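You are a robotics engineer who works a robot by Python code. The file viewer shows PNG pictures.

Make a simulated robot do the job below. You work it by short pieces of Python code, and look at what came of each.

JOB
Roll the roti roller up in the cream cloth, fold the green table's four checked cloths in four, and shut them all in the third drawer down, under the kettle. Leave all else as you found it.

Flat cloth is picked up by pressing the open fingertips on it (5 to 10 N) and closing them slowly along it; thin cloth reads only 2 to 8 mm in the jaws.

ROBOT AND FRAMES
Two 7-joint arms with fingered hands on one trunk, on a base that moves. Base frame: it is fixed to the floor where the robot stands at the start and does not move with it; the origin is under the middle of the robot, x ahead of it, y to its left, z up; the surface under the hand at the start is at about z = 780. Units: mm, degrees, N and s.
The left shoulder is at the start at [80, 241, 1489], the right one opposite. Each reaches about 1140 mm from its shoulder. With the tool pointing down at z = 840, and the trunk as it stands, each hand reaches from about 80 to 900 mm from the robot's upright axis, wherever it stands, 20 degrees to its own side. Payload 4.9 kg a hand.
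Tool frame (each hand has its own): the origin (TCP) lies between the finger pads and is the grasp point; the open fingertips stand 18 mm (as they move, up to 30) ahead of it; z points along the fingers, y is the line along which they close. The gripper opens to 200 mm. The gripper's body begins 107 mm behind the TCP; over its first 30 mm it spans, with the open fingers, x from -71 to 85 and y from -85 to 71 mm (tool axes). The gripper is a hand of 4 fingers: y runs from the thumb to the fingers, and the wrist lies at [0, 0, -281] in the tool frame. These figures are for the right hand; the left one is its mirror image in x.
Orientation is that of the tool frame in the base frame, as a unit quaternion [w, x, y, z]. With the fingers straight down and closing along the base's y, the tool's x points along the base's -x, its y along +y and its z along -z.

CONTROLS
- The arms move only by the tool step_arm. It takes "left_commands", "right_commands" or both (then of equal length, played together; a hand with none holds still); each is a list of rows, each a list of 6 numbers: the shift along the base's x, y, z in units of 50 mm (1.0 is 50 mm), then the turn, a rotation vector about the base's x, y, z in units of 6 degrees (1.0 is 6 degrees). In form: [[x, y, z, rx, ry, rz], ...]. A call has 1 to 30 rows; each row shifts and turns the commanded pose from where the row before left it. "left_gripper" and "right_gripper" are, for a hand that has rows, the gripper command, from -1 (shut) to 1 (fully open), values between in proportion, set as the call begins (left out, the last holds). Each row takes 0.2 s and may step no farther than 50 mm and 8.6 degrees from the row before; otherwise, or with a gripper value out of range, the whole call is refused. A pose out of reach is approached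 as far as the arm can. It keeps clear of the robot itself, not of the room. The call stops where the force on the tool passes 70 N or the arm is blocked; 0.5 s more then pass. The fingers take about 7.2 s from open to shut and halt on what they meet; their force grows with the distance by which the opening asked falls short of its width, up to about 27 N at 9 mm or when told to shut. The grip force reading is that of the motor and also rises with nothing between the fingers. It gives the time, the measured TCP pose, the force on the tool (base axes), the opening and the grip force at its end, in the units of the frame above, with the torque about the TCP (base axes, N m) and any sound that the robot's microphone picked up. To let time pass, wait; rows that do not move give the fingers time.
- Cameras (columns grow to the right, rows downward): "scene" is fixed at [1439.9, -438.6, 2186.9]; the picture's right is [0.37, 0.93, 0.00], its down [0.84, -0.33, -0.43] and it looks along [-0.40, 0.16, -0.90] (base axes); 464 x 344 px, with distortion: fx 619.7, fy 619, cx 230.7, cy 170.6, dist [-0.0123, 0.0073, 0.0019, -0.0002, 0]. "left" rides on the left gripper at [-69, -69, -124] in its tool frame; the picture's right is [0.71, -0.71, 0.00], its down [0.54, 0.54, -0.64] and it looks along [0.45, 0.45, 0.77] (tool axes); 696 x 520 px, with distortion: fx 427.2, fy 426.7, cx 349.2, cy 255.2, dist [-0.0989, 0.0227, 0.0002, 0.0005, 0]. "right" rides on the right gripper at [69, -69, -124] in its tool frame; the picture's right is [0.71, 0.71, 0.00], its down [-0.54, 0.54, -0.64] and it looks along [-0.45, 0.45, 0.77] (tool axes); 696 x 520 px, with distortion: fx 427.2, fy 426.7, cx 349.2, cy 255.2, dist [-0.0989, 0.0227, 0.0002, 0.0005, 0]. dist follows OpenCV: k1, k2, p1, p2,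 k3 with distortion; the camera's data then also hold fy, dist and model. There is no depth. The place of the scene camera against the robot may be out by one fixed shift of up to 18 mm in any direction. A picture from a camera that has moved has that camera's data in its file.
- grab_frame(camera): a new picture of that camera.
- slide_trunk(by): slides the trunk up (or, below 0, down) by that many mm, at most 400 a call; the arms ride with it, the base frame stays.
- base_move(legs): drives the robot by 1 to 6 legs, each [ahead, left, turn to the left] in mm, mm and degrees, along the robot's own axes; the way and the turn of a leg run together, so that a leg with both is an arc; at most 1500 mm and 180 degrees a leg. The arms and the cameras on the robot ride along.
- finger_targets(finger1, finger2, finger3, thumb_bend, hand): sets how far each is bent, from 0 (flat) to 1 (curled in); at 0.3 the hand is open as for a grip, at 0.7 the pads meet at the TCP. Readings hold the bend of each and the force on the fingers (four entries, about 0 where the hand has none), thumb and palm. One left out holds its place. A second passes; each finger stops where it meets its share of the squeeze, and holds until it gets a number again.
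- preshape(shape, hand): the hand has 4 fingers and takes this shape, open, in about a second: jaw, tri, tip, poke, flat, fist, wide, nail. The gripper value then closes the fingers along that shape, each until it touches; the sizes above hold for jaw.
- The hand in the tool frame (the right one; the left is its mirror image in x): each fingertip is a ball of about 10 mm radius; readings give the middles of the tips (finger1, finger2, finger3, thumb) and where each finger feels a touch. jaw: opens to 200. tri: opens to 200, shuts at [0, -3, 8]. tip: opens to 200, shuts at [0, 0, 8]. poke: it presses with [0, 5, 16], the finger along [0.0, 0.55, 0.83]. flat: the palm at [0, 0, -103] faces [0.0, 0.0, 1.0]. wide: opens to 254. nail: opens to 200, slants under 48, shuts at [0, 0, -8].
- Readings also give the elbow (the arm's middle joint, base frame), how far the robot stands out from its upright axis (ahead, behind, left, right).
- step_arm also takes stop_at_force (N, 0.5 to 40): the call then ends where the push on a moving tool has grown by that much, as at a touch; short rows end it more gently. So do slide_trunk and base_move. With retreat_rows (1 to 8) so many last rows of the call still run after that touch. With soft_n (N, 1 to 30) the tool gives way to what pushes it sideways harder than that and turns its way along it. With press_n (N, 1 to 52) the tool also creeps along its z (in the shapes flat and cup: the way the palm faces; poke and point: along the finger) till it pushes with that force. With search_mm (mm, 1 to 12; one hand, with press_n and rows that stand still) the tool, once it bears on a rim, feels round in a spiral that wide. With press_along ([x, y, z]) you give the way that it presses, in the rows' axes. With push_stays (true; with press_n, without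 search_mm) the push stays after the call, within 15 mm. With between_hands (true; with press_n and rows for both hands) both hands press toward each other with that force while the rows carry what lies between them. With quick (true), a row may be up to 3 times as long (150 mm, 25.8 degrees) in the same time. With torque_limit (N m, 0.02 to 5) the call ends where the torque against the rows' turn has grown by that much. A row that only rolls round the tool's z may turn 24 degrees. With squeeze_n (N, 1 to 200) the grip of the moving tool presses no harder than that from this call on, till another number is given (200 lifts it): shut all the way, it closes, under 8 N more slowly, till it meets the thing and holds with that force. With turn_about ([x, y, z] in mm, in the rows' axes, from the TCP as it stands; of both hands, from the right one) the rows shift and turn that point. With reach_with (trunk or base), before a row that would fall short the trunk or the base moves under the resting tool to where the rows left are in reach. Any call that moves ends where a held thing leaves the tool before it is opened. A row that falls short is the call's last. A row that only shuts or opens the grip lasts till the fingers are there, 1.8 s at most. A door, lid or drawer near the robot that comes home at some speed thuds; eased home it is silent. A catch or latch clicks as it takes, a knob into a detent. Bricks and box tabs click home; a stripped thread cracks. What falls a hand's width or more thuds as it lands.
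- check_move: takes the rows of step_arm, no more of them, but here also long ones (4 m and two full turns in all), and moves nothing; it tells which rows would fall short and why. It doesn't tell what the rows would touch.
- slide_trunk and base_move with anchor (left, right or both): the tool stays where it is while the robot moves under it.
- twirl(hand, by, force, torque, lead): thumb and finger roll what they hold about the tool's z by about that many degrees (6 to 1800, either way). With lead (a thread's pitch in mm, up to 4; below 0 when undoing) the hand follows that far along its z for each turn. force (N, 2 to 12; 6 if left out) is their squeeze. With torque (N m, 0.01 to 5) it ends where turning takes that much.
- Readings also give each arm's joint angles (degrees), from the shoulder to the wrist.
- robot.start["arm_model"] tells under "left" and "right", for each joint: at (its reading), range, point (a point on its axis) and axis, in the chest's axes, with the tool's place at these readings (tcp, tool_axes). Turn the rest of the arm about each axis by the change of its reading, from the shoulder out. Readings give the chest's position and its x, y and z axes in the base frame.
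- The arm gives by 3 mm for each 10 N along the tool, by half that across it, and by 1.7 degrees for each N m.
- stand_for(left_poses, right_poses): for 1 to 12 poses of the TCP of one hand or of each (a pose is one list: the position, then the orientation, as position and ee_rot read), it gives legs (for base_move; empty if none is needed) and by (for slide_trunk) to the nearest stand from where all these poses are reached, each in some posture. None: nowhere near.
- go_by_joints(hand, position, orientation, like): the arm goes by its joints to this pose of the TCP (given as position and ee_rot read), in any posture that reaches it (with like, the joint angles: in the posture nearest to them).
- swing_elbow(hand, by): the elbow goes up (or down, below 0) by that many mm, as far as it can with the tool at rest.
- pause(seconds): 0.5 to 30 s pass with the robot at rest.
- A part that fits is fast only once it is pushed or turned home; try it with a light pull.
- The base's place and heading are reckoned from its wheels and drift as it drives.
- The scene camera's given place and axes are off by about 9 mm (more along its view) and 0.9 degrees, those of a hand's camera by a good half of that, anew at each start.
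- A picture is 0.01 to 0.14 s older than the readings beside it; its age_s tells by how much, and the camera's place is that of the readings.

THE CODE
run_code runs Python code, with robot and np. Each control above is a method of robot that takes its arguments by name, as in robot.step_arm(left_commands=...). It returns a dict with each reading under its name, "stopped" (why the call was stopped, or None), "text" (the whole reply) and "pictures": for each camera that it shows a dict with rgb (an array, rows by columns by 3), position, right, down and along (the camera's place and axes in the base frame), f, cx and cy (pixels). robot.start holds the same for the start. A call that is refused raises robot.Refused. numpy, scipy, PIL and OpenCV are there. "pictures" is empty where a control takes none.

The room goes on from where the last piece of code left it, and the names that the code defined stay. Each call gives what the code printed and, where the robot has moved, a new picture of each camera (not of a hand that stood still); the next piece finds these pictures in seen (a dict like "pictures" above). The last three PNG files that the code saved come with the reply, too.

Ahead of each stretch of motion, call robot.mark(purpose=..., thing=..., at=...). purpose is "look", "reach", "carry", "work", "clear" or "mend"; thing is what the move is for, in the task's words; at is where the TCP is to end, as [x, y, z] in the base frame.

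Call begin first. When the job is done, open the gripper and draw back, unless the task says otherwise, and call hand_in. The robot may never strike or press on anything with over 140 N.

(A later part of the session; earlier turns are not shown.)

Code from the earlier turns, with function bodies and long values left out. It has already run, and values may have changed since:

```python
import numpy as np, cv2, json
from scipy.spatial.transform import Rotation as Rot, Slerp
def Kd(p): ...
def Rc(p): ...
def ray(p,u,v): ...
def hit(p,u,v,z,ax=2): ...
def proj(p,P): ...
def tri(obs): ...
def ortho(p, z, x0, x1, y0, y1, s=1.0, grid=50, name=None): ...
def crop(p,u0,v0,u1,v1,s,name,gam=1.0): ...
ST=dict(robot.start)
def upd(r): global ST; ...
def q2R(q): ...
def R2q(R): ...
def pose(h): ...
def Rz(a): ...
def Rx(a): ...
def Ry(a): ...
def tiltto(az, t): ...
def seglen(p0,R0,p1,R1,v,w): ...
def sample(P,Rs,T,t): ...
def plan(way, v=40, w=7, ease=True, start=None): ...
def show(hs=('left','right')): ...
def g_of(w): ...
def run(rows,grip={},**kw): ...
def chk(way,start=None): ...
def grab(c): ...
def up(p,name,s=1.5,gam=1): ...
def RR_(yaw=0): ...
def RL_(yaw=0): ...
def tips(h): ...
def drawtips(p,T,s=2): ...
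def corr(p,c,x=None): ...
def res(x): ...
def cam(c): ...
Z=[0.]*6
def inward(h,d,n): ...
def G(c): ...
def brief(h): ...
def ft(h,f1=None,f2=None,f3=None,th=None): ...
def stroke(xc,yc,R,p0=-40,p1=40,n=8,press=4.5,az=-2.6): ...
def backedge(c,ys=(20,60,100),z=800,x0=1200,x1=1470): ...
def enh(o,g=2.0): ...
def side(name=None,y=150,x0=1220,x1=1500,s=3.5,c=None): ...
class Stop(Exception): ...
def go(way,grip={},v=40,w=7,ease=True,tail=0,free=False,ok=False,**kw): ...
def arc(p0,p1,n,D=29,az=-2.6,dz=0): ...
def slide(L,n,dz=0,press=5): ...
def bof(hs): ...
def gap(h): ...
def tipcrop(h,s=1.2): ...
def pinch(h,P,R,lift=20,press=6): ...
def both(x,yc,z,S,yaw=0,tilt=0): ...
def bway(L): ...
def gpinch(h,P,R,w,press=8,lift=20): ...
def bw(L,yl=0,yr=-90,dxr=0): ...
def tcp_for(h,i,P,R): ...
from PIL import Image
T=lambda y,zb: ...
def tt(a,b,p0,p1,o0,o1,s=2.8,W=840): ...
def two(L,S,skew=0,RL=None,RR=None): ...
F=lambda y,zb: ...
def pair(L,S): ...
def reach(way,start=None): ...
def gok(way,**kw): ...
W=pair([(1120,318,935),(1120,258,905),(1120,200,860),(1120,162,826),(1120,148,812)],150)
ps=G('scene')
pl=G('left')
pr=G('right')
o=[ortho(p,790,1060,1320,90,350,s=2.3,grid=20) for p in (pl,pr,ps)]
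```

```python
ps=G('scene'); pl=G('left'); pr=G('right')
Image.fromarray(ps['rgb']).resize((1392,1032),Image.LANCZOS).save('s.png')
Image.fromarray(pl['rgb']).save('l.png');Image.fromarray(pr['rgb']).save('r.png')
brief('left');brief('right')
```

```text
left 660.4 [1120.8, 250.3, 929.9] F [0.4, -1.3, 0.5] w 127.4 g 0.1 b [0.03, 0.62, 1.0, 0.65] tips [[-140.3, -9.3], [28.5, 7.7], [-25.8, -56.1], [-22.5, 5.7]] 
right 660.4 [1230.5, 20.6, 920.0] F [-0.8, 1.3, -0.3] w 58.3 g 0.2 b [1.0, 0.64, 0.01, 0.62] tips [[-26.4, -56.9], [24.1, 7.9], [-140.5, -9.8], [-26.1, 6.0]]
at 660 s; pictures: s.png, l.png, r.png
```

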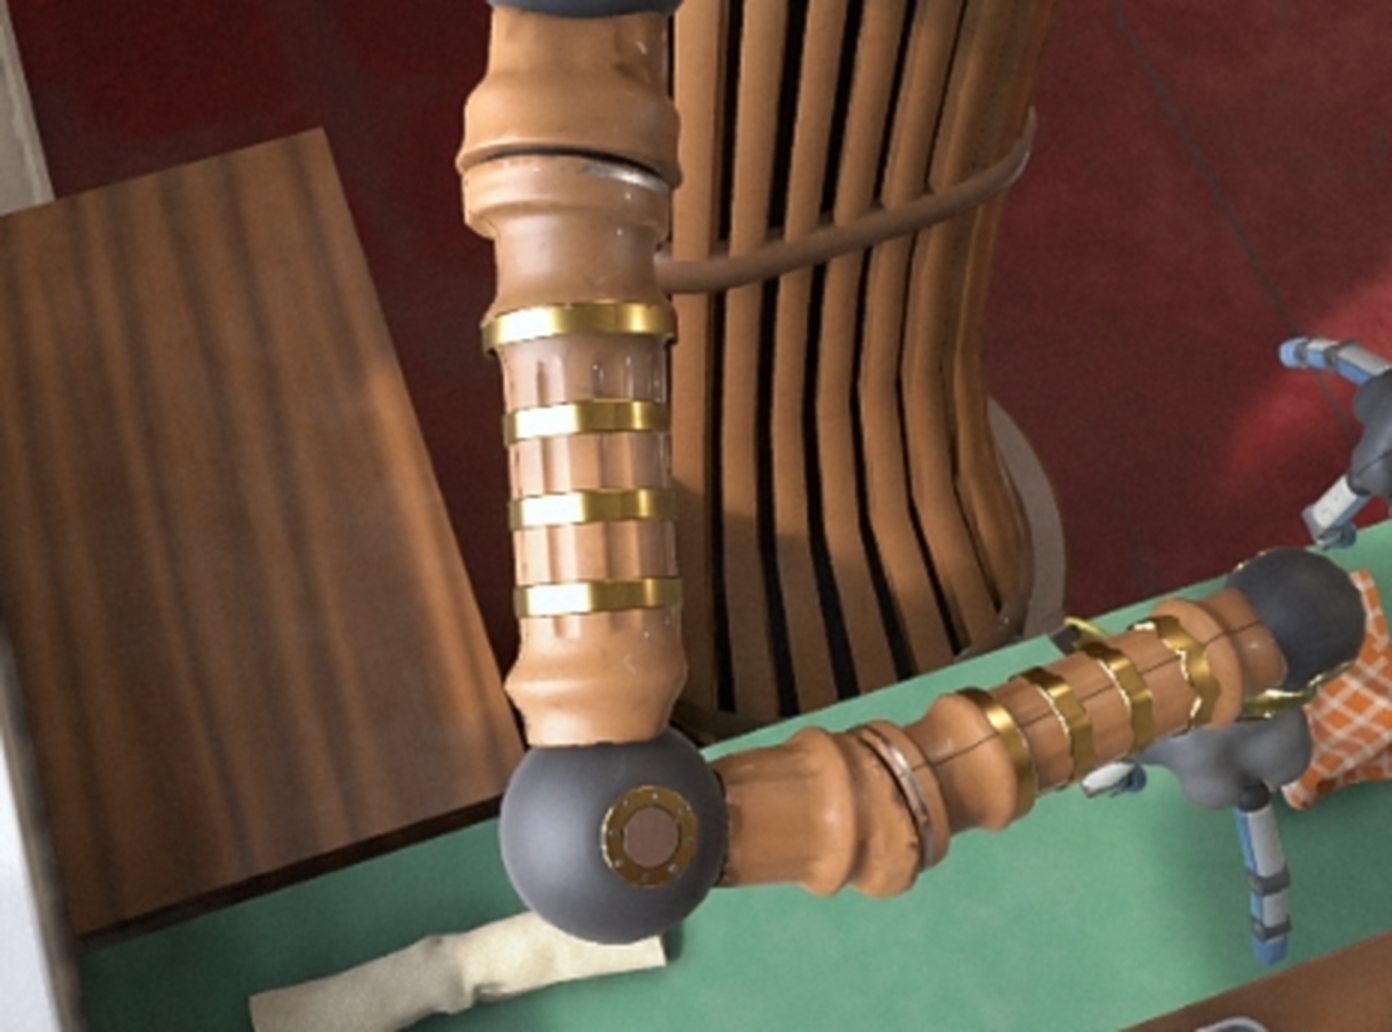

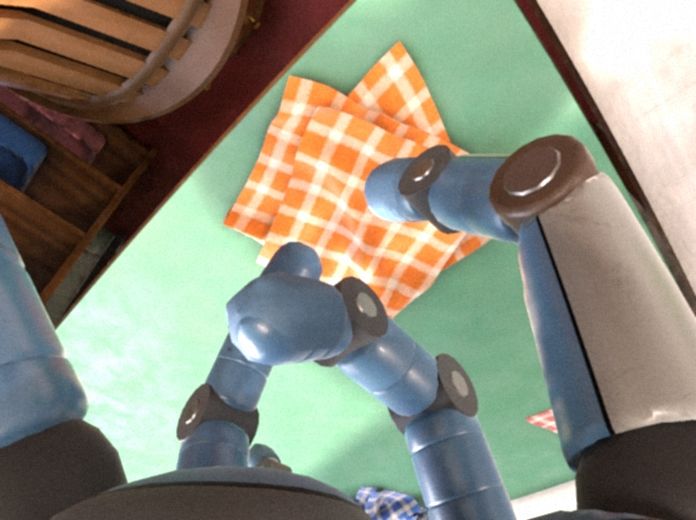

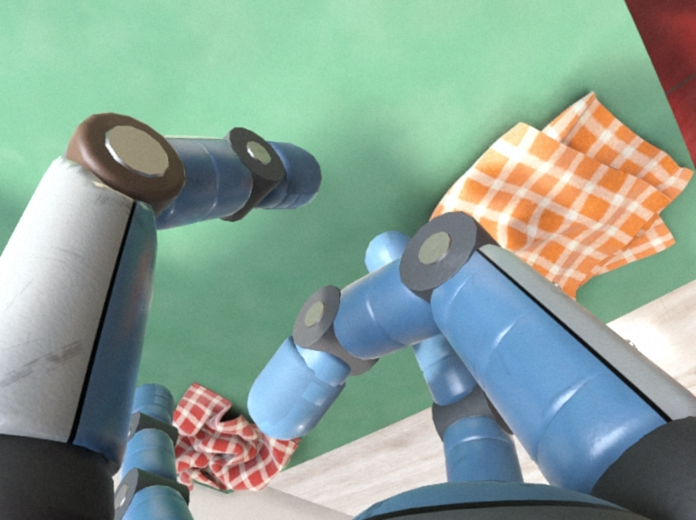

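```python
pl=G('left'); pr=G('right')
a=ortho(pl,783,1040,1340,60,360,s=2.6);b=ortho(pr,783,1040,1340,60,360,s=2.6)
Image.fromarray(np.hstack([a,b])).save('o.png')
print({k:ST[k] for k in ST if 'joint' in k or 'base' in k or 'chest' in k or 'elbow' in k})
for h in ['left','right']:
    print(h,[(j['range']) for j in robot.start['arm_model'][h]['joints']] if 'joints' in robot.start['arm_model'][h] else robot.start['arm_model'][h])
```

```text
{'left_joint angles': [67.4, 81.5, -130.6, 139.3, 51.9, -72.1, -8.8], 'left_elbow': [1025.0, 624.0, 1364.0], 'right_joint angles': [23.9, 71.7, -111.6, 113.2, 64.2, -78.3, 5.6], 'right_elbow': [1228.0, -385.0, 1302.0], 'chest position': [753.9, -8.0, 1456.6], 'chest axes': [[1.0, 0.0015, -0.004], [-0.0015, 1.0, -0.0013], [0.004, 0.0013, 1.0]], "left joints allow a turn about the tool's z of": [180.0, -220.0], "right joints allow a turn about the tool's z of": [200.0, -190.0]}
left {'at': [-60.92, 47.05, 80.98, 93.16, -46.85, -98.62, 64.79], 'range': [[-107.0, 107.0], [-66.0, 124.0], [-147.0, 147.0], [2.0, 147.0], [-164.0, 164.0], [-115.0, 115.0], [-172.0, 172.0]], 'point': [[73.4, 244.7, 110.2], [73.9, 244.4, -0.1], [122.0, 158.4, -91.1], [272.1, -26.3, -298.6], [407.0, 3.8, -305.9], [657.8, 122.2, -262.5], [658.3, 121.9, -332.5]], 'axis': [[-0.0041, 0.0023, 1.0], [-0.8739, -0.4861, -0.0025], [-0.3586, 0.6412, 0.6784], [0.1871, -0.6627, 0.7252], [-0.8934, -0.4217, -0.1549], [0.4259, -0.9047, 0.0064], [-0.0073, 0.0037, 1.0]], 'slides': [False, False, False, False, False, False, False], 'tcp': [659.9, 121.1, -543.2], 'tool_axes': [[-1.0, -0.0001, -0.0073], [0.0, 1.0, -0.0037], [0.0073, -0.0037, -1.0]]}
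right {'at': [67.49, 44.87, -79.14, 90.12, 44.21, -97.61, -75.17], 'range': [[-107.0, 107.0], [-66.0, 124.0], [-147.0, 147.0], [2.0, 147.0], [-164.0, 164.0], [-115.0, 115.0], [-172.0, 172.0]], 'point': [[73.4, -237.2, 111.3], [73.9, -237.4, 1.0], [110.5, -325.1, -93.7], [235.6, -519.2, -309.1], [373.5, -512.6, -320.1], [642.2, -441.2, -281.5], [642.6, -441.5, -351.5]], 'axis': [[0.0041, -0.0023, -1.0], [-0.9238, -0.3829, -0.0029], [0.273, -0.6534, -0.7061], [0.0896, -0.7135, 0.6949], [0.9573, 0.2543, 0.1377], [0.256, -0.9667, 0.0059], [0.0066, -0.0044, -1.0]], 'slides': [False, False, False, False, False, False, False], 'tcp': [644.0, -442.4, -562.2], 'tool_axes': [[-1.0, 0.0, -0.0066], [0.0, 1.0, -0.0044], [0.0066, -0.0044, -1.0]]}
at 660 s; pictures: o.png
```

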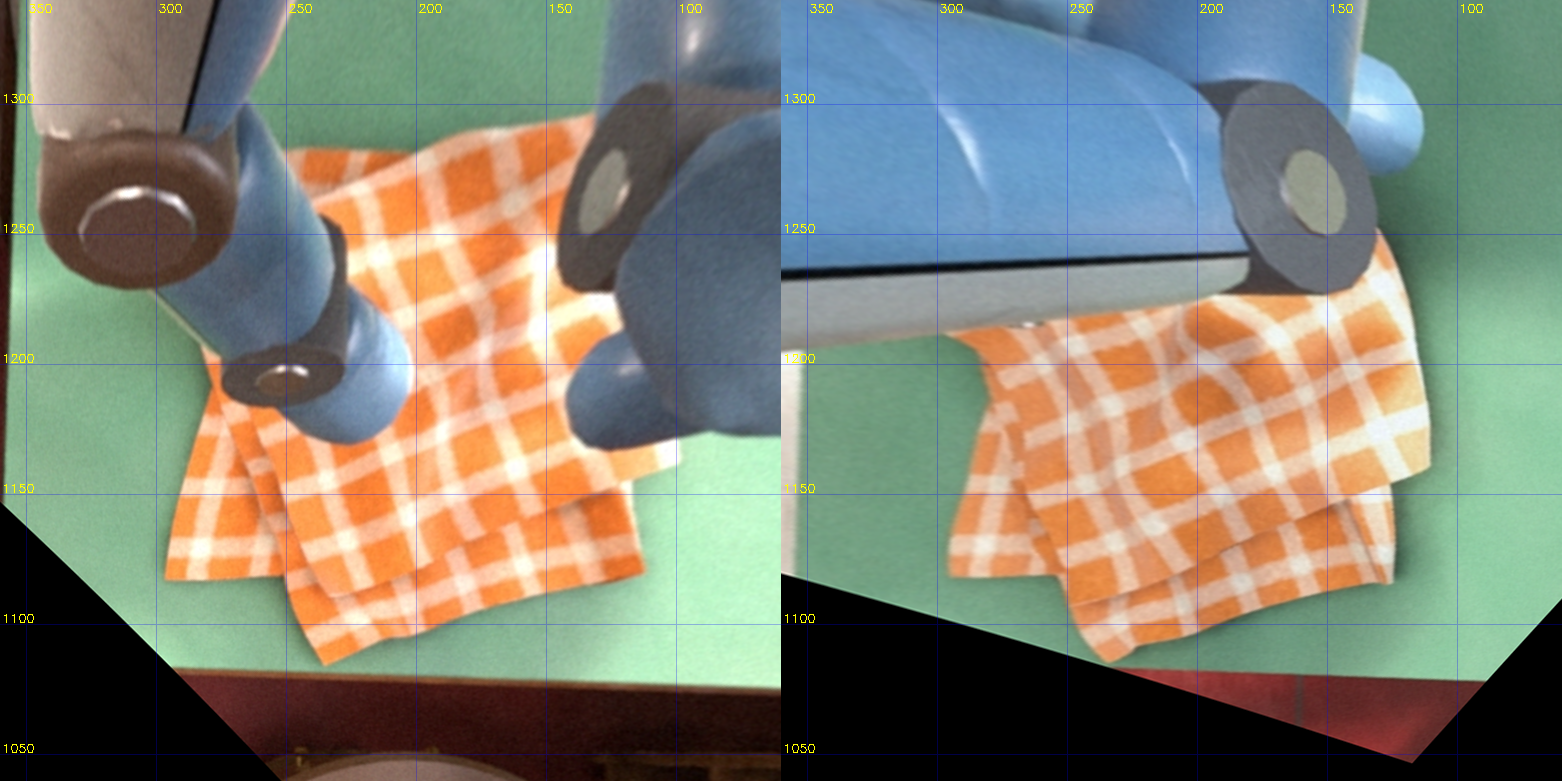

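```python
robot.mark(purpose='mend',thing='orange checked cloth',at=[1085,205,815])
r=upd(robot.base_move(legs=[[-150,0,0]]));print(r['text'][:600])
ft('left',None,.645,None,.46)
def tcp_ball(h,i,C,R): return np.array(C,float)-R.apply(ST[h+'_fingertips'][i])
Rs=tiltto(-30,42)*RL_(-60)
P=tcp_ball('left',1,(1110,192,830),Rs);print(P,P+Rs.apply(np.array(ST['left_fingertips'],float)))
print(reach({'left':[(P,Rs)]}))
gok({'left':[(P,Rs)]},v=35,w=7)
brief('left');print(tips('left').round(0),ST['left_joint angles'],ST['left_elbow'])
pl=G('left'); pr=G('right')
a=ortho(pl,783,1020,1320,60,360,s=2.6);b=ortho(pr,783,1020,1320,60,360,s=2.6)
Image.fromarray(np.hstack([a,b])).save('o.png')
```

```text
clock: 662.3
left_position: [975.4, 248.8, 930.1]
left_ee_rot: [0.0, 1.0, -0.003, 0.0]
left_wrist_force: [-0.1, -1.3, -0.5]
left_ft_torque: [0.4, -0.03, 0.04]
left_width: 127.4
left_grasp_force: 0.0
left_shape: fingers
left_bend: [0.03, 0.62, 1.0, 0.65]
left_finger forces: [0.0, 0.0, 0.0, 0.0, 0.0, 0.0]
left_fingertips: [[-140.3, -0.1, -9.3], [-0.4, 28.5, 7.7], [-25.8, 0.1, -56.1], [0.2, -22.5, 5.7]]
left_joint angles: [67.4, 81.5, -130.6, 139.3, 51.8, -72.2, -8.7]
left_elbow: [882.0, 623.0, 1364.0]
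right_position: [1083.4, 17.7, 920.7]
right_ee_rot: [-0.002, 0.003, 1.0, 0.002]
right_wrist_for
left 663.6 [976.3, 248.6, 930.0] F [1.0, -1.4, 0.0] w 142.2 g 0.1 b [0.03, 0.64, 1.0, 0.46] tips [[-140.3, -9.3], [24.7, 7.6], [-25.8, -56.1], [-68.8, 7.7]] 
[1089.6  203.6  819.1] [[1014.    85.3  826. ]
 [1110.   192.   830. ]
 [1044.3  200.   860.9]
 [1050.1  227.1  767.4]]
True
left 666.3 [1089.9, 203.0, 818.9] F [0.7, -0.4, -1.0] w 142.2 g 0.0 b [0.03, 0.64, 1.0, 0.46] tips [[-140.3, -9.3], [24.7, 7.6], [-25.8, -56.1], [-69.9, 9.1]] 
[[1015.   84.  826.]
 [1110.  191.  830.]
 [1044.  199.  861.]
 [1050.  226.  765.]] [101.0, 53.7, -143.4, 121.3, 9.6, -36.7, 29.6] [644.0, 570.0, 1165.0]
at 666 s; pictures: scene, right, left, o.png
```

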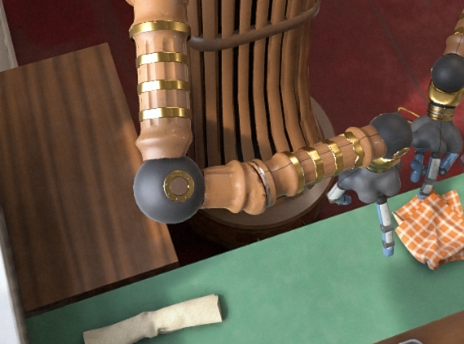

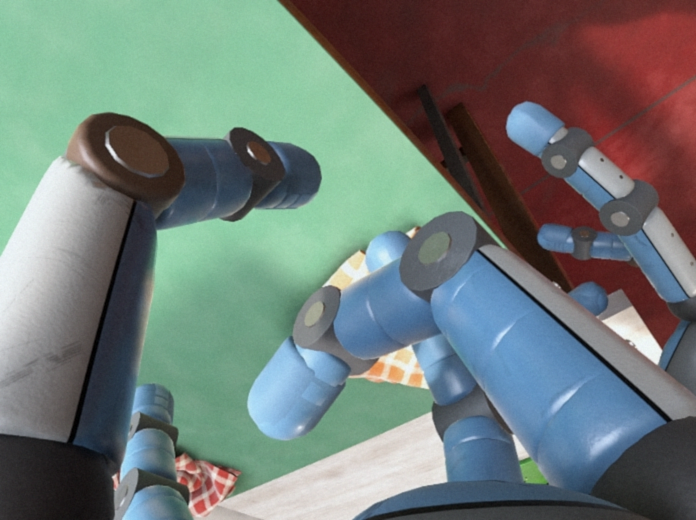

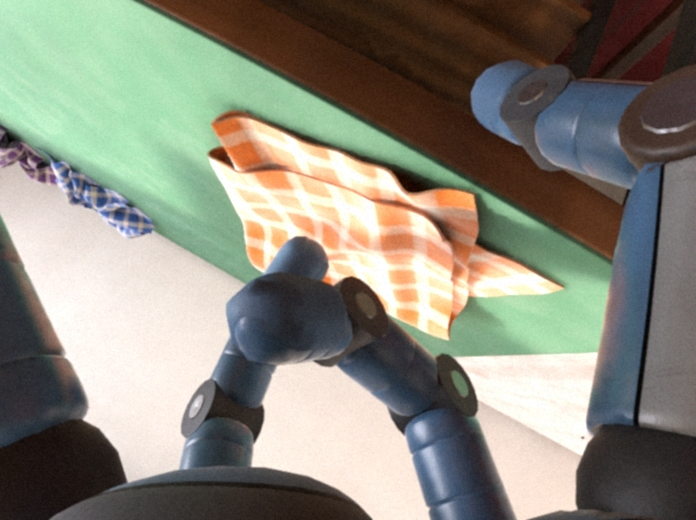

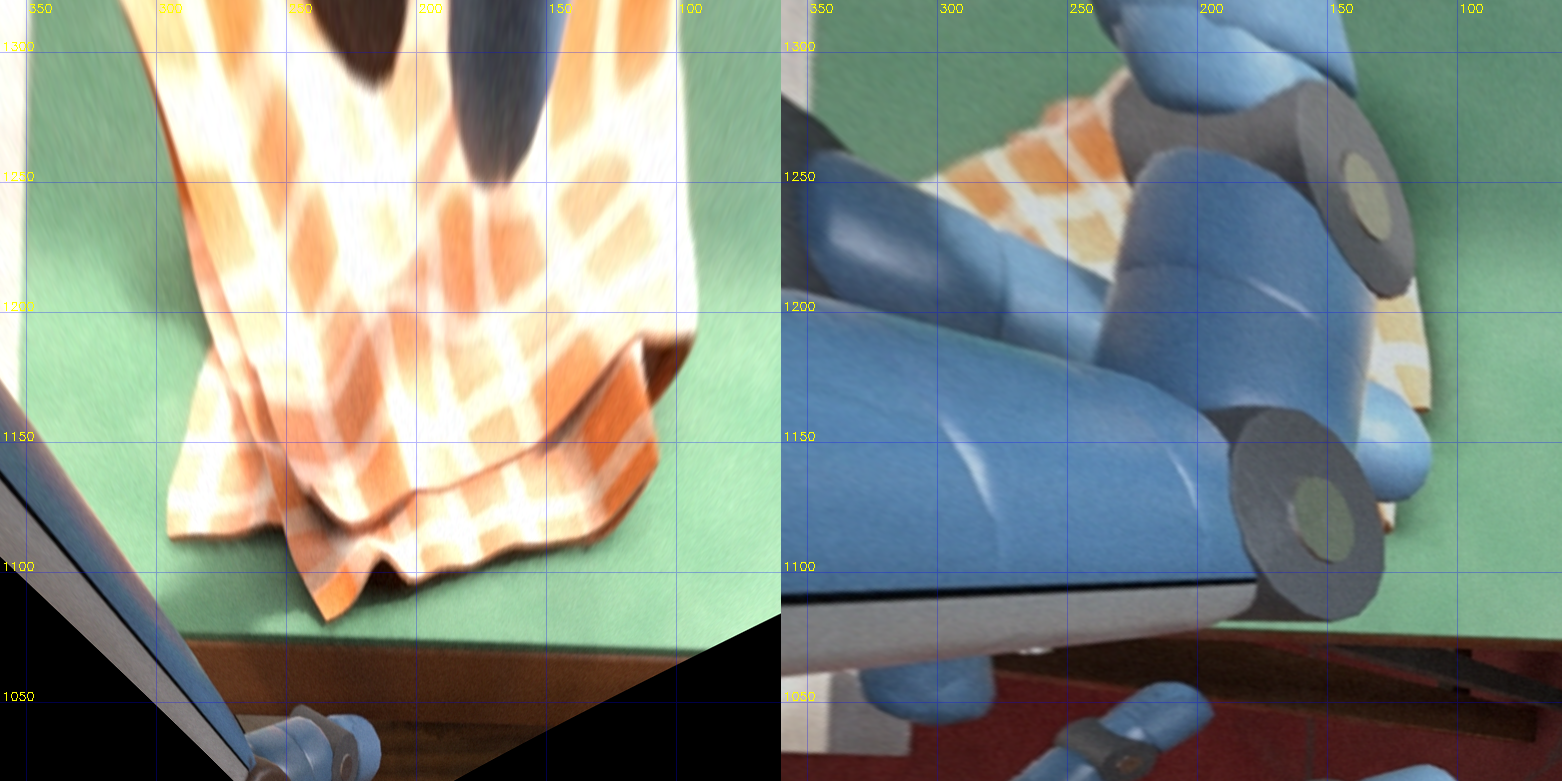

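```python
robot.mark(purpose='mend',thing='orange checked cloth',at=[1063,205,781])
P=tcp_ball('left',1,(1113,186,792.5),Rs)
gok({'left':[(P,Rs)]},v=14);brief('left');f1=grab('left')['rgb']
run({'left':[Z]*2},press_n=3,press_along=[0,0,-1]);brief('left');print(tips('left')[1])
run({'left':[[-5/50,.6/50,0,0,0,0]]*6},press_n=3,press_along=[0,0,-1]);brief('left');print(tips('left')[1]);f2=grab('left')['rgb']
Image.fromarray(np.hstack([f1,f2])).save('o.png')
```

```text
left 667.5 [1092.0, 197.9, 781.2] F [0.5, -0.4, -0.3] w 142.2 g 0.1 b [0.03, 0.64, 1.0, 0.46] tips [[-140.3, -9.3], [24.7, 7.6], [-25.8, -56.1], [-69.9, 9.1]] 
left 668.2 [1092.6, 197.8, 780.1] F [-1.0, -0.6, 2.1] w 142.2 g 0.0 b [0.03, 0.64, 1.0, 0.46] tips [[-140.3, -9.3], [24.7, 7.6], [-25.8, -56.1], [-69.9, 9.1]] 
[1112.9  186.2  791. ]
left 669.4 [1072.9, 200.8, 778.9] F [2.0, -2.0, 0.5] w 142.2 g 0.2 b [0.03, 0.62, 1.0, 0.46] tips [[-140.3, -9.3], [28.1, 10.6], [-25.8, -56.1], [-69.9, 9.1]] 
[1097.3  186.9  789.7]
at 669 s; pictures: scene, left, o.png
```

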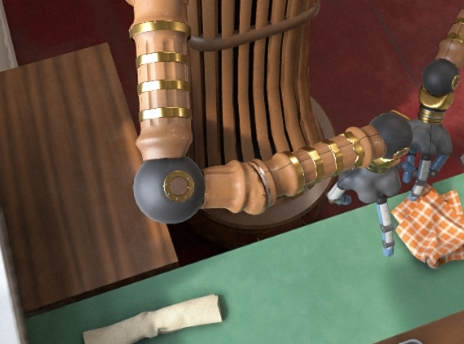

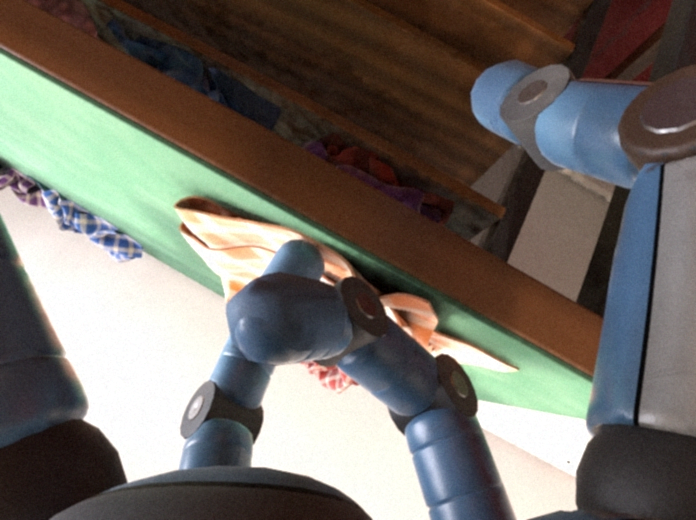

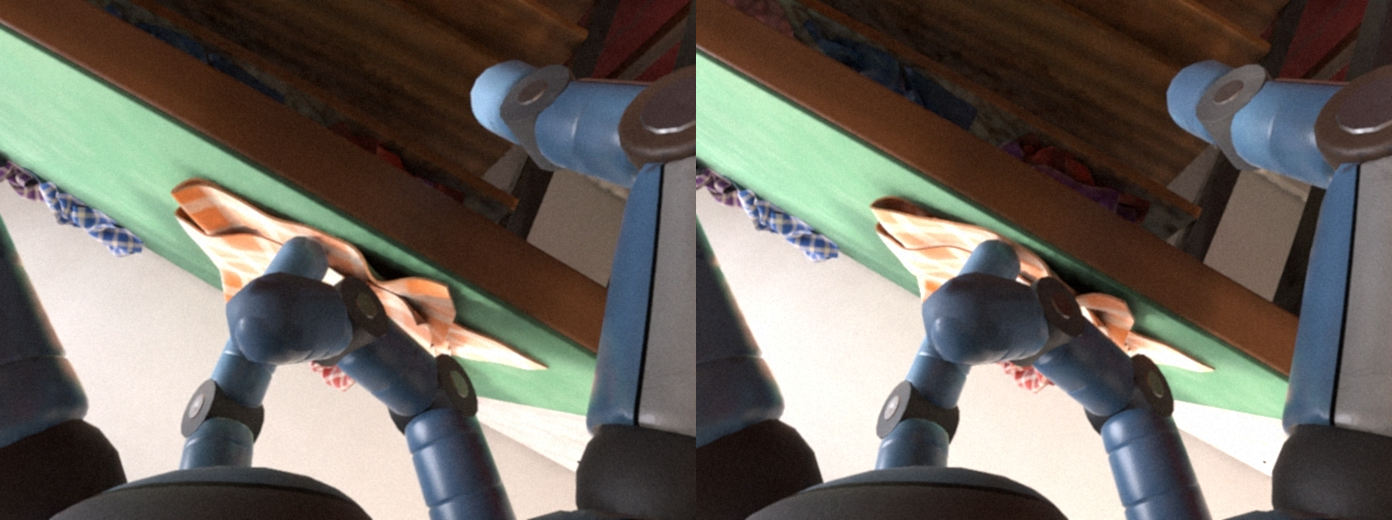

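```python
print(ST['text'][-700:]);print(ST['left_joint angles'])
pl=G('left');pr=G('right');ps=G('scene')
Image.fromarray(np.vstack([cv2.resize(f[170:400,160:560],None,fx=3,fy=3,interpolation=cv2.INTER_CUBIC) for f in (f1,pl['rgb'])])).save('o.png')
Image.fromarray(pr['rgb']).save('r.png')
Image.fromarray(cv2.resize(ps['rgb'][150:290,340:464],None,fx=6,fy=6,interpolation=cv2.INTER_CUBIC)).save('s.png')
print(proj(pl,tips('left')[1]))
```

```text
_ft_torque: [-0.09, 0.01, -0.06]
right_width: 58.3
right_grasp_force: 0.1
right_shape: fingers
right_bend: [1.0, 0.64, 0.01, 0.62]
right_finger forces: [0.1, 0.0, 0.1, 0.0, 0.0, 0.0]
right_fingertips: [[-26.4, 0.2, -56.9], [-0.3, 24.1, 7.9], [-140.5, 0.6, -9.8], [-0.2, -26.1, 6.0]]
right_joint angles: [24.0, 71.7, -111.6, 113.2, 64.3, -78.3, 5.5]
right_elbow: [1081.0, -388.0, 1302.0]
left joints allow a turn about the tool's z of: [190.0, -150.0]
trunk travel left (down, up): [-475.0, 365.0]
robot x, y, heading: [601.3, -10.5, -0.3]
stands out: [630.0, 300.0, 680.0, 450.0]
chest position: [607.1, -7.9, 1456.5]
chest axes: [[1.0, -0.0035, -0.003], [0.0035, 1.0, -0.0012], [0.003, 0.0012, 1.0]]
[98.1, 54.2, -147.4, 116.8, 1.1, -32.9, 39.1]
[[302.3 262.4]]
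at 669 s; pictures: o.png, r.png, s.png
```

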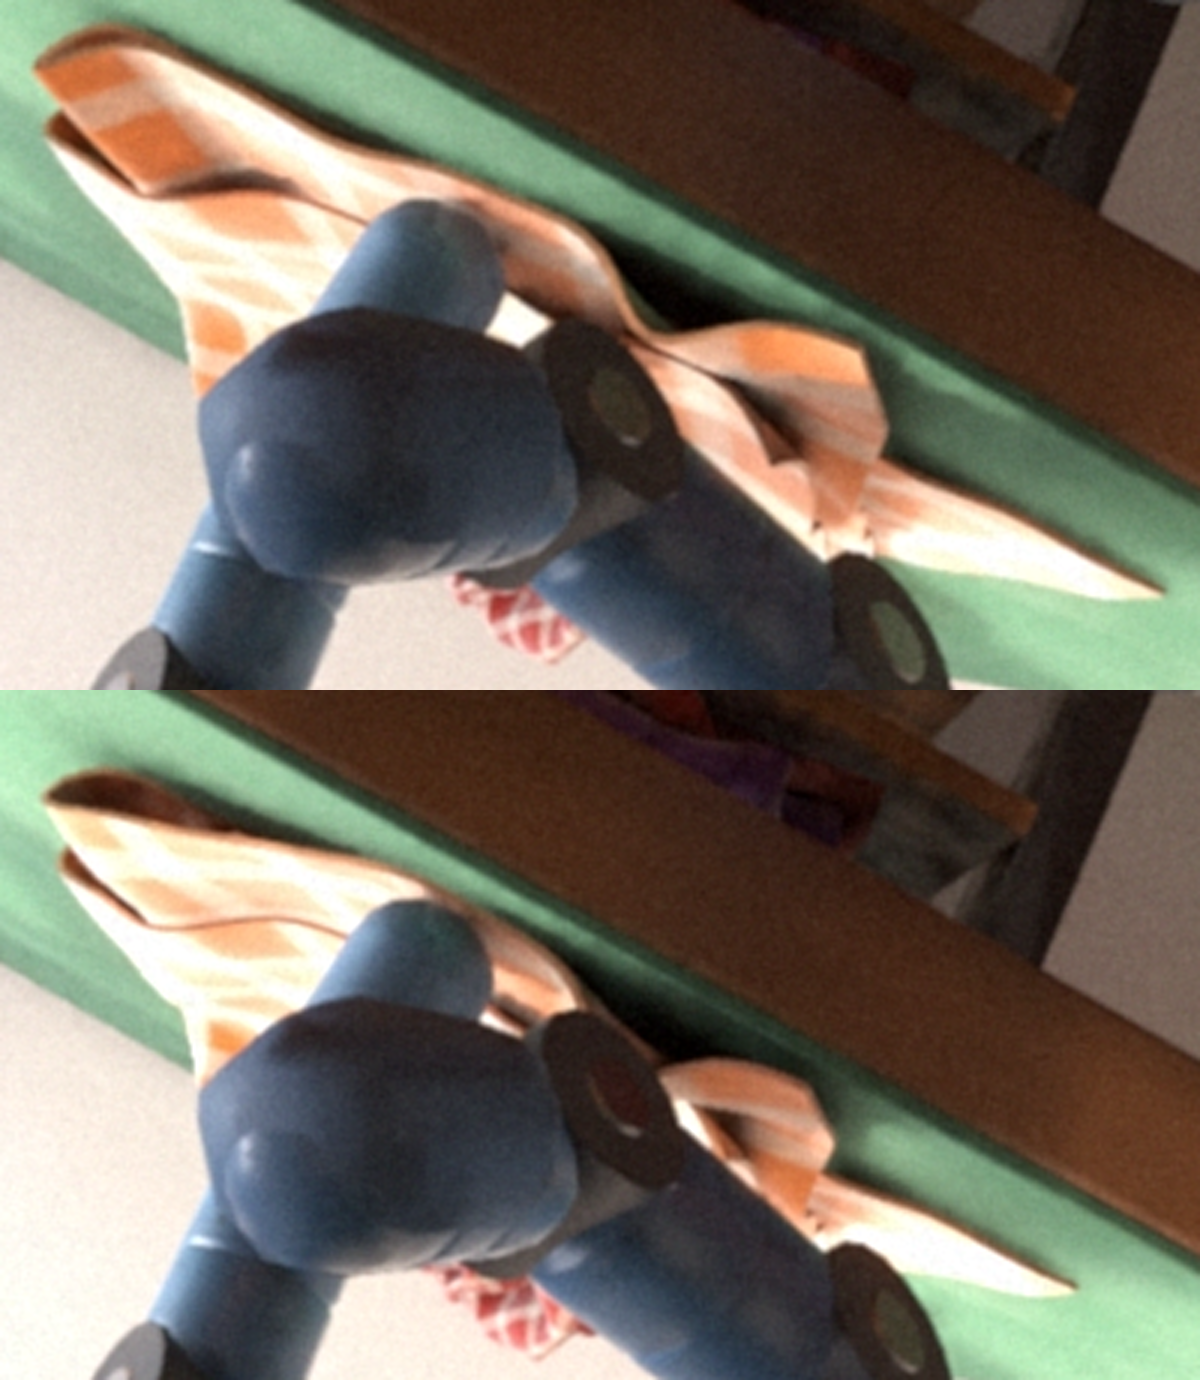

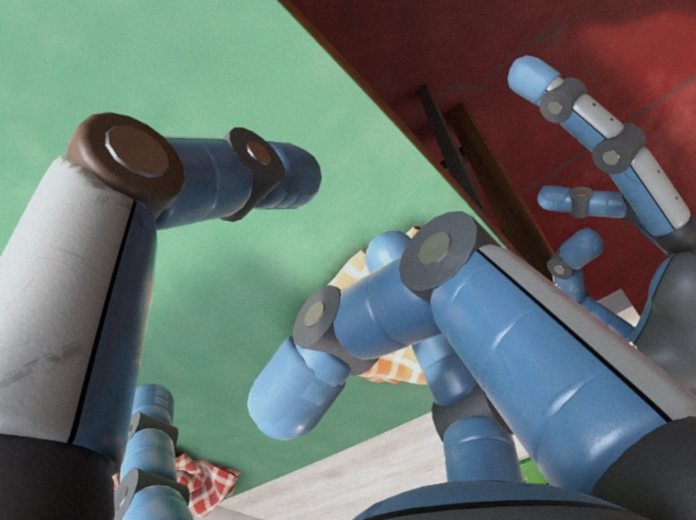

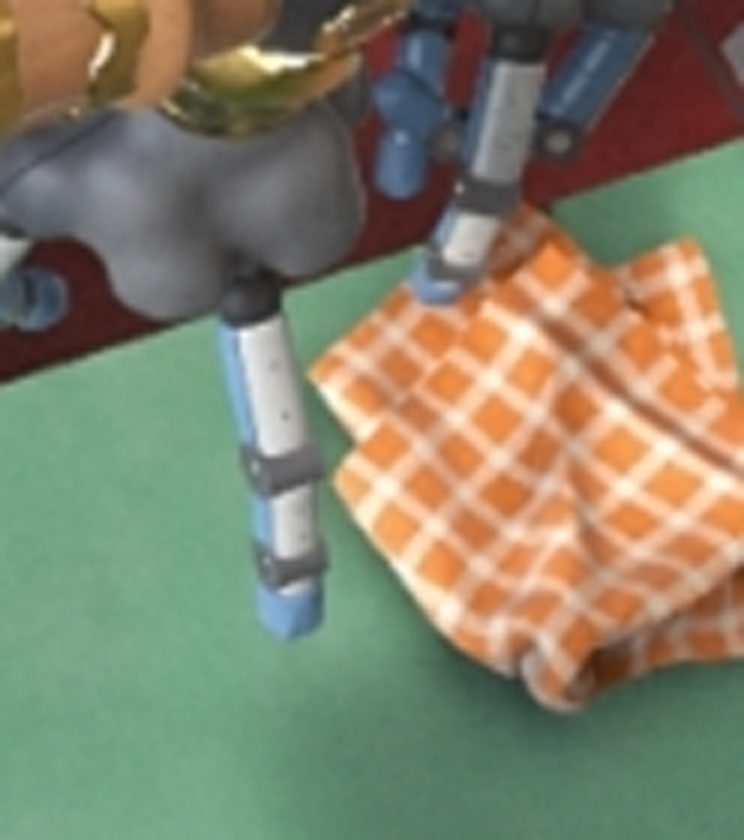

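```python
from scipy.optimize import least_squares
AM=robot.start['arm_model']
def fk(h,q,chest=None):
    m=AM[h];R=Rot.identity();t=np.zeros(3);pts=[]
    for a,p,ax,qi in zip(m['at'],m['point'],m['axis'],q):
        p=np.array(p);ax=np.array(ax)/np.linalg.norm(ax);pts.append(R.apply(p)+t)
        Ri=Rot.from_rotvec(np.radians(qi-a)*ax);t=R.apply(p-Ri.apply(p))+t;R=R*Ri
    C=np.array(ST['chest position'] if chest is None else chest,float);A=Rot.from_matrix(np.array(ST['chest axes']).T)
    return C+A.apply(R.apply(m['tcp'])+t),A*R*Rot.from_matrix(np.array(m['tool_axes']).T),C+A.apply(np.array(pts))
for h in ('left','right'):
    p,R,pts=fk(h,ST[h+'_joint angles']);p0,R0=pose(h);print(h,p.round(),p0,np.degrees((R*R0.inv()).magnitude()),pts[3].round(),ST[h+'_elbow'])
def ik(h,P,R,q0,ez=None,chest=None):
    def f(q):
        p,Rr,pts=fk(h,q,chest);e=list(p-P)+list(200*(Rr*R.inv()).as_rotvec())+list(.01*(q-q0))
        if ez is not None: e.append(.3*(pts[3][2]-ez))
        return e
    s=least_squares(f,np.array(q0,float));return s.x,fk(h,s.x,chest)[2][3],np.abs(s.fun[:6]).max()
p0,R0=pose('left');q=np.array(ST['left_joint angles'])
for ez in (1200,1160,1130,1110,1090,1070,1050):
    x,e,err=ik('left',p0,R0,q,ez);print(ez,x.round(),e.round(),round(err,1))
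```

```text
left [1069.  203.  780.] [1072.9  200.8  778.9] 0.22882325483783975 [ 657.  577. 1165.] [659.0, 573.0, 1167.0]
right [1080.   20.  922.] [1084.2   17.7  920.4] 0.34228108283709446 [1079. -383. 1304.] [1081.0, -388.0, 1302.0]
1200 [  86.   60. -149.  117.  -10.  -34.   61.] [ 731.  602. 1200.] 0.0
1160 [  98.   53. -147.  117.    2.  -33.   37.] [ 657.  573. 1160.] 0.0
1130 [ 109.   48. -147.  117.   12.  -35.   19.] [ 605.  536. 1130.] 0.0
1110 [ 117.   44. -147.  117.   18.  -37.    6.] [ 573.  501. 1110.] 0.0
1090 [ 127.   40. -149.  117.   24.  -40.   -6.] [ 543.  457. 1090.] 0.0
1070 [ 140.   36. -153.  117.   28.  -44.  -20.] [ 518.  397. 1070.] 0.0
1050 [ 163.   31. -163.  116.   32.  -51.  -37.] [ 501.  303. 1050.] 0.0
at 669 s; pictures: none, as the robot has not moved
```

```python
LIM=np.array(AM['left']['range'])
def best(h,P,R,chest=None,q0=None):
    q0=np.array(ST[h+'_joint angles'] if q0 is None else q0,float);mid=LIM.mean(1);hw=(LIM[:,1]-LIM[:,0])/2
    def f(q):
        p,Rr,pts=fk(h,q,chest);m=hw-np.abs(q-mid)
        return list(p-P)+list(200*(Rr*R.inv()).as_rotvec())+list(.05*np.maximum(0,30-m))+list(.001*(q-q0))
    s=least_squares(f,q0);m=hw-np.abs(s.x-mid)
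    return s.x.round(),round(m.min()),fk(h,s.x,chest)[2][3].round(),round(np.abs(s.fun[:6]).max(),1)
C0=np.array(ST['chest position'])
for dx in (0,-50,-100):
  for dz in (0,-80,-160):
    print(dx,dz,*best('left',np.array([1050,225,770.]),Rs,C0+[dx,0,dz]))
```

```text
0 0 [  86.   63. -152.  116.  -18.  -32.   70.] -5 [ 728.  616. 1220.] 0.0
0 -80 [  86.   70. -150.  128.  -11.  -37.   66.] -3 [ 730.  641. 1187.] 0.0
0 -160 [  87.   76. -145.  138.   -3.  -42.   63.] 2 [ 733.  660. 1157.] 0.0
-50 0 [  85.   60. -146.  112.   -6.  -30.   58.] 1 [ 686.  604. 1204.] 0.0
-50 -80 [  85.   67. -143.  124.    0.  -36.   56.] 4 [ 691.  631. 1169.] 0.0
-50 -160 [  85.   73. -138.  134.    7.  -41.   55.] 9 [ 697.  651. 1137.] 0.0
-100 0 [  84.   57. -139.  108.    6.  -29.   45.] 8 [ 645.  587. 1183.] 0.0
-100 -80 [  84.   63. -136.  119.   11.  -35.   45.] 11 [ 651.  616. 1146.] 0.0
-100 -160 [  84.   70. -131.  129.   17.  -41.   46.] 16 [ 660.  639. 1113.] 0.0
at 669 s; pictures: none, as the robot has not moved
```

```python
for (dx,dz) in ((0,0),(-80,-60)):
 for y in (225,60):
  for t in (25,33,42):
    print((dx,dz),y,t,[ (az,best('left',np.array([1050,y,770.]),tiltto(az,t)*RL_(-90-az),C0+[dx,0,dz])[1]) for az in (0,-30,-50,-70)])
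```

```text
(0, 0) 225 25 [(0, 3), (-30, 4), (-50, 8), (-70, 13)]
(0, 0) 225 33 [(0, -2), (-30, -1), (-50, 4), (-70, 10)]
(0, 0) 225 42 [(0, -8), (-30, -5), (-50, 0), (-70, 8)]
(0, 0) 60 25 [(0, 12), (-30, 10), (-50, 12), (-70, 17)]
(0, 0) 60 33 [(0, 7), (-30, 4), (-50, 7), (-70, 13)]
(0, 0) 60 42 [(0, 2), (-30, -2), (-50, 2), (-70, 9)]
(-80, -60) 225 25 [(0, 18), (-30, 19), (-50, 22), (-70, 27)]
(-80, -60) 225 33 [(0, 12), (-30, 13), (-50, 18), (-70, 24)]
(-80, -60) 225 42 [(0, 5), (-30, 8), (-50, 13), (-70, 21)]
(-80, -60) 60 25 [(0, 27), (-30, 25), (-50, 29), (-70, 30)]
(-80, -60) 60 33 [(0, 20), (-30, 18), (-50, 22), (-70, 30)]
(-80, -60) 60 42 [(0, 14), (-30, 11), (-50, 16), (-70, 25)]
at 669 s; pictures: none, as the robot has not moved
```

```python
print(tri([(pl,429.3,301.7),(ps,426.7,183.8)]))
for z in (783,780,777,774): print(z,hit(pl,429.3,301.7,z).round(),hit(ps,426.7,183.8,z).round())
print('edge scene',hit(ps,340+700/6,150+155/6,781).round(),hit(ps,340+300/6,150+290/6,781).round())
print('edge left',hit(pl,160+1200/3,170+(1215-690)/3,781).round(),hit(pl,160+200/3,170,781).round())
```

```text
(array([1079.4,  237.4,  783.1]), array([0.6, 0.6]))
783 [1081.  238.  783.] [1079.  237.  783.]
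780 [1092.  240.  780.] [1079.  238.  780.]
777 [1102.  242.  777.] [1078.  240.  777.]
774 [1113.  244.  774.] [1077.  241.  774.]
edge scene [1086.  318.  781.] [1081.  136.  781.]
edge left [1058.  280.  781.] [1063.  151.  781.]
at 669 s; pictures: none, as the robot has not moved
```

```python
robot.mark(purpose='mend',thing='orange checked cloth',at=[1065,250,785])
Rs=tiltto(-45,38)*RL_(-45)
gok({'left':[(pose('left')[0]+[6,4,22],None),(tcp_ball('left',1,(1118,231,818),Rs),Rs)]},v=20,w=6)
r=upd(robot.base_move(legs=[[-75,0,0]],anchor='left'));print(r['stopped'],ST['robot x, y, heading'],ST['left_joint angles']);brief('left')
ps=G('scene');pl=G('left')
Image.fromarray(ortho(ps,784,1020,1320,60,360,s=2.6)).save('o.png');print(tips('left').round())
```

```text
None [529.7, -12.0, 0.1] [70.8, 73.7, -138.9, 107.5, 25.1, -16.8, 36.1]
left 672.9 [1096.2, 253.0, 808.5] F [0.0, -0.3, -1.9] w 142.2 g 0.1 b [0.03, 0.64, 1.0, 0.46] tips [[-140.3, -9.3], [25.6, 8.1], [-25.8, -56.1], [-69.9, 9.1]] 
[[ 993.  157.  816.]
 [1114.  236.  818.]
 [1053.  259.  853.]
 [1061.  287.  758.]]
at 673 s; pictures: scene, right, left, o.png
```

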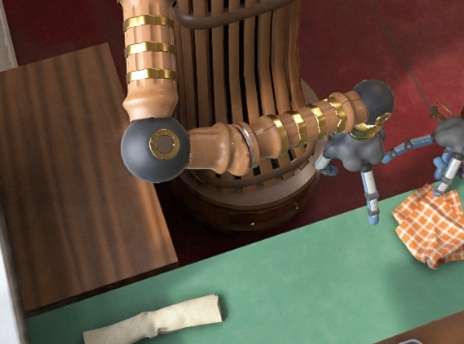

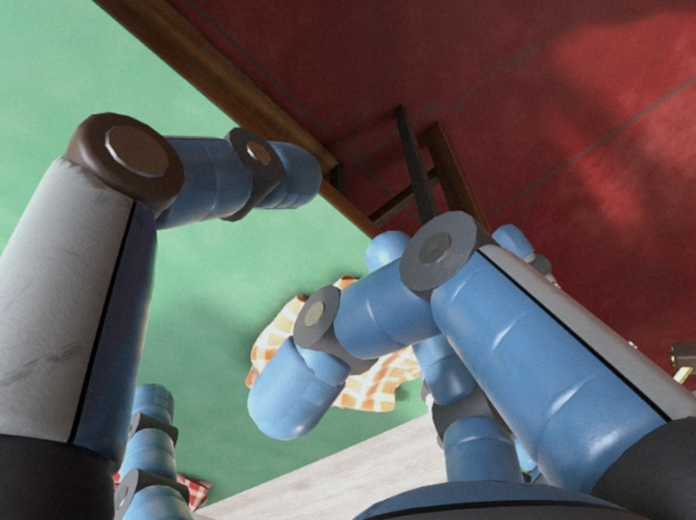

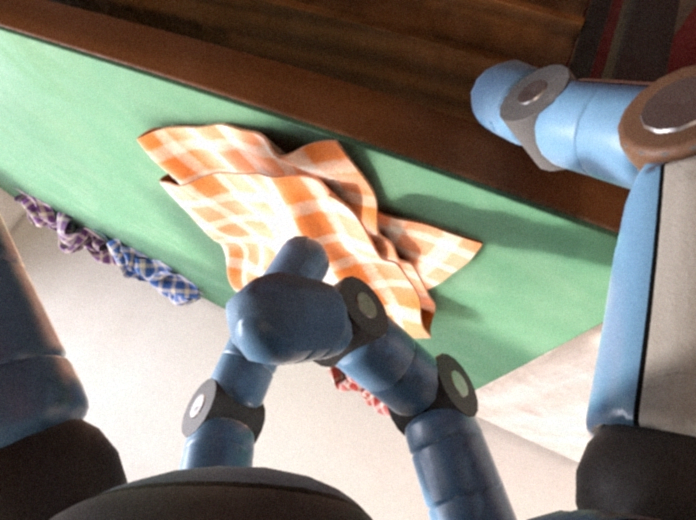

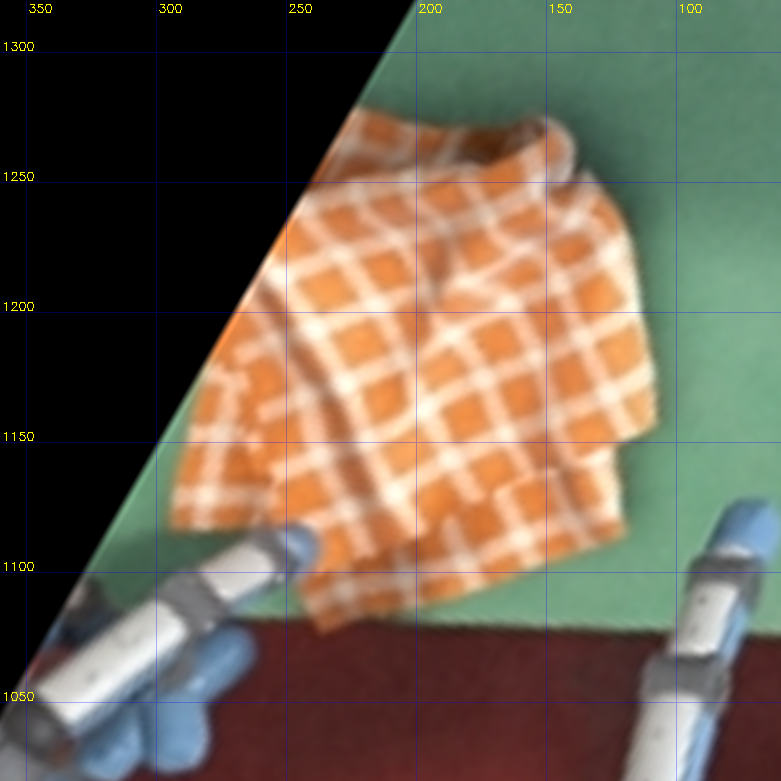

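```python
Rs=pose('left')[1]
gok({'left':[(tcp_ball('left',1,(1116,234,793.5),Rs),Rs)]},v=14)
run({'left':[Z]*2},press_n=4,press_along=[0,0,-1]);brief('left');print(tips('left')[1]);f1=grab('left')['rgb']
run({'left':[[-5.2/50,.8/50,0,0,0,0]]*6},press_n=4,press_along=[0,0,-1]);brief('left');print(tips('left')[1]);f2=grab('left')['rgb']
Image.fromarray(np.hstack([f1,f2])).save('l.png')
ps=G('scene');Image.fromarray(ortho(ps,784,1020,1320,60,360,s=2.6)).save('o.png')
```

```text
left 674.6 [1097.9, 251.5, 782.9] F [-0.6, -0.9, 1.8] w 142.2 g 0.0 b [0.03, 0.63, 1.0, 0.46] tips [[-140.3, -9.3], [26.2, 9.0], [-25.8, -56.1], [-69.9, 9.1]] 
[1116.4  233.1  792.2]
left 676.2 [1068.4, 256.0, 780.5] F [2.8, -0.6, 3.8] w 142.2 g 0.1 b [0.03, 0.61, 1.0, 0.46] tips [[-140.3, -9.3], [30.4, 9.8], [-25.8, -56.1], [-69.9, 9.1]] 
[1090.3  235.7  791.8]
at 676 s; pictures: scene, left, l.png, o.png
```

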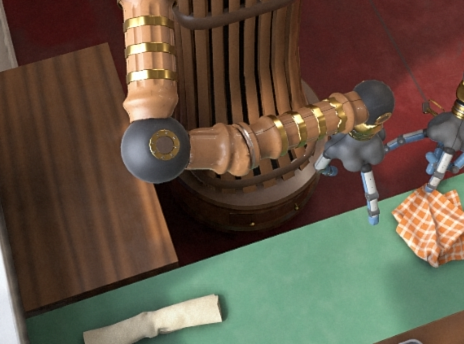

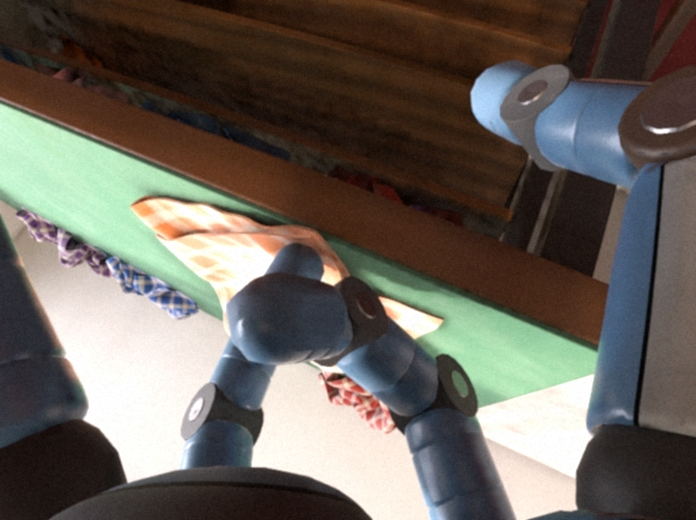

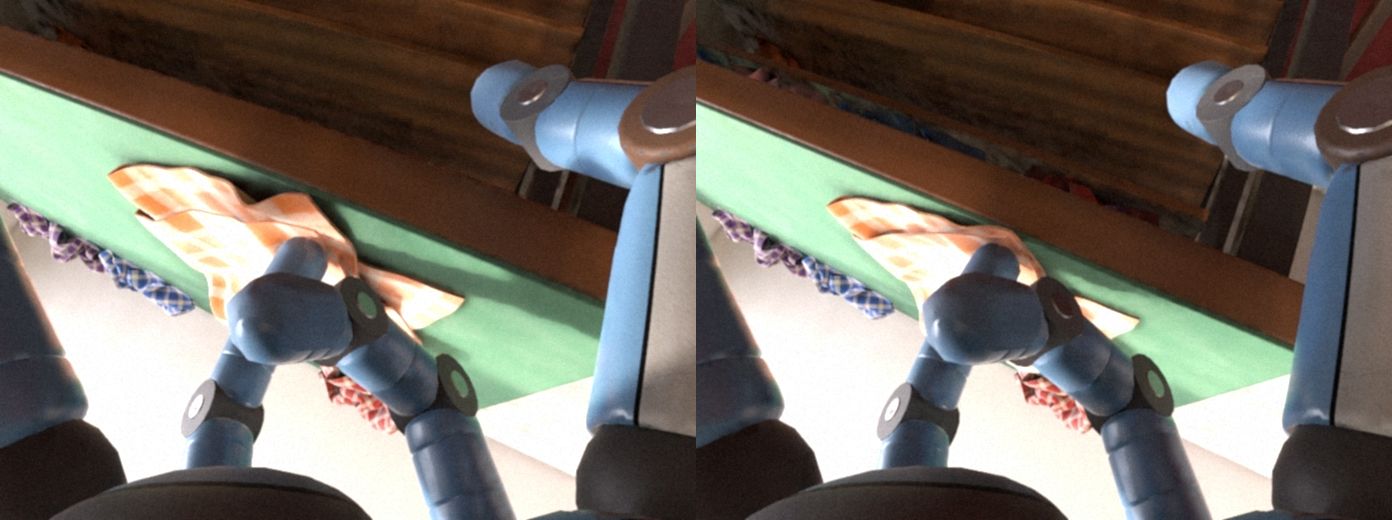

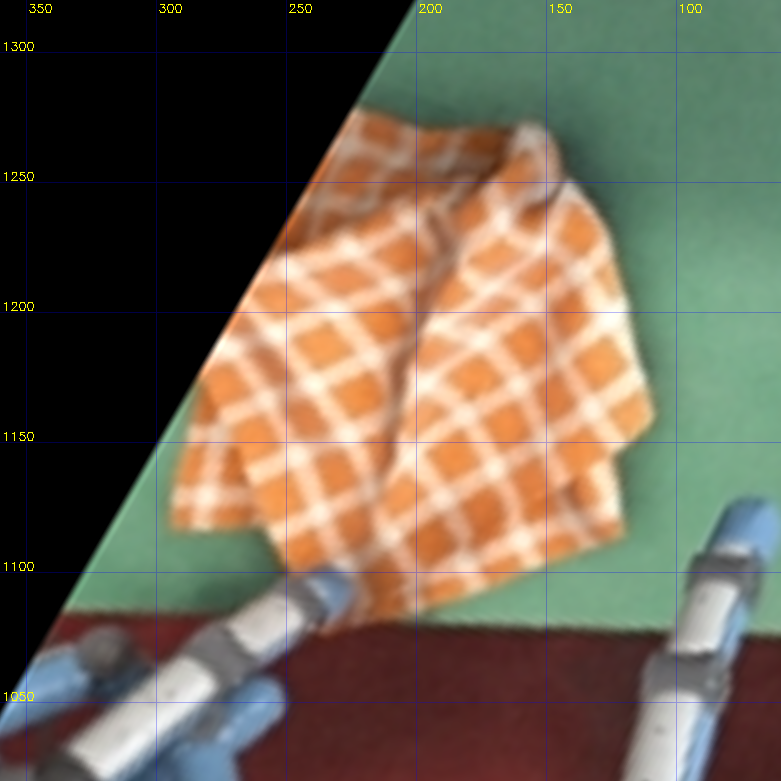

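```python
robot.mark(purpose='mend',thing='orange checked cloth',at=[1068,240,772])
pA=G('left')
gok({'left':[(pose('left')[0]+[-2,2,14],None),(pose('left')[0]+[-22,-6,20],None)]},v=15)
ft('left',None,.50,None,.68);pB=G('left')
gok({'left':[(tcp_ball('left',3,(1056,243,768),Rs),Rs)]},v=14);pC=G('left');brief('left');print(tips('left').round(1))
def crop(p,x0=180,y0=120,w=300,h=200,s=2.4): return cv2.resize(p['rgb'][y0:y0+h,x0:x0+w],None,fx=s,fy=s,interpolation=cv2.INTER_CUBIC)
Image.fromarray(np.vstack([np.hstack([crop(pA),crop(pB)]),np.hstack([crop(pC),crop(pC)*0])])).save('l.png')
ps=G('scene');Image.fromarray(ortho(ps,782,1020,1170,160,310,s=5)).save('o.png')
```

```text
left 678.9 [1044.7, 250.4, 799.2] F [0.2, -0.2, -1.8] w 128.9 g 0.1 b [0.03, 0.54, 1.0, 0.66] tips [[-140.3, -9.3], [49.9, 7.2], [-25.8, -56.1], [-25.1, 11.5]] 
left 680.0 [1065.3, 233.9, 792.5] F [-0.8, -1.0, -1.7] w 126.4 g 0.1 b [0.03, 0.5, 1.0, 0.69] tips [[-140.3, -9.3], [59.3, 7.4], [-25.8, -56.1], [-12.0, 6.3]] 
[[ 962.4  138.4  800.4]
 [1101.9  198.1  823.4]
 [1022.7  240.1  836.7]
 [1061.1  237.5  780.1]]
at 680 s; pictures: scene, left, l.png, o.png
```

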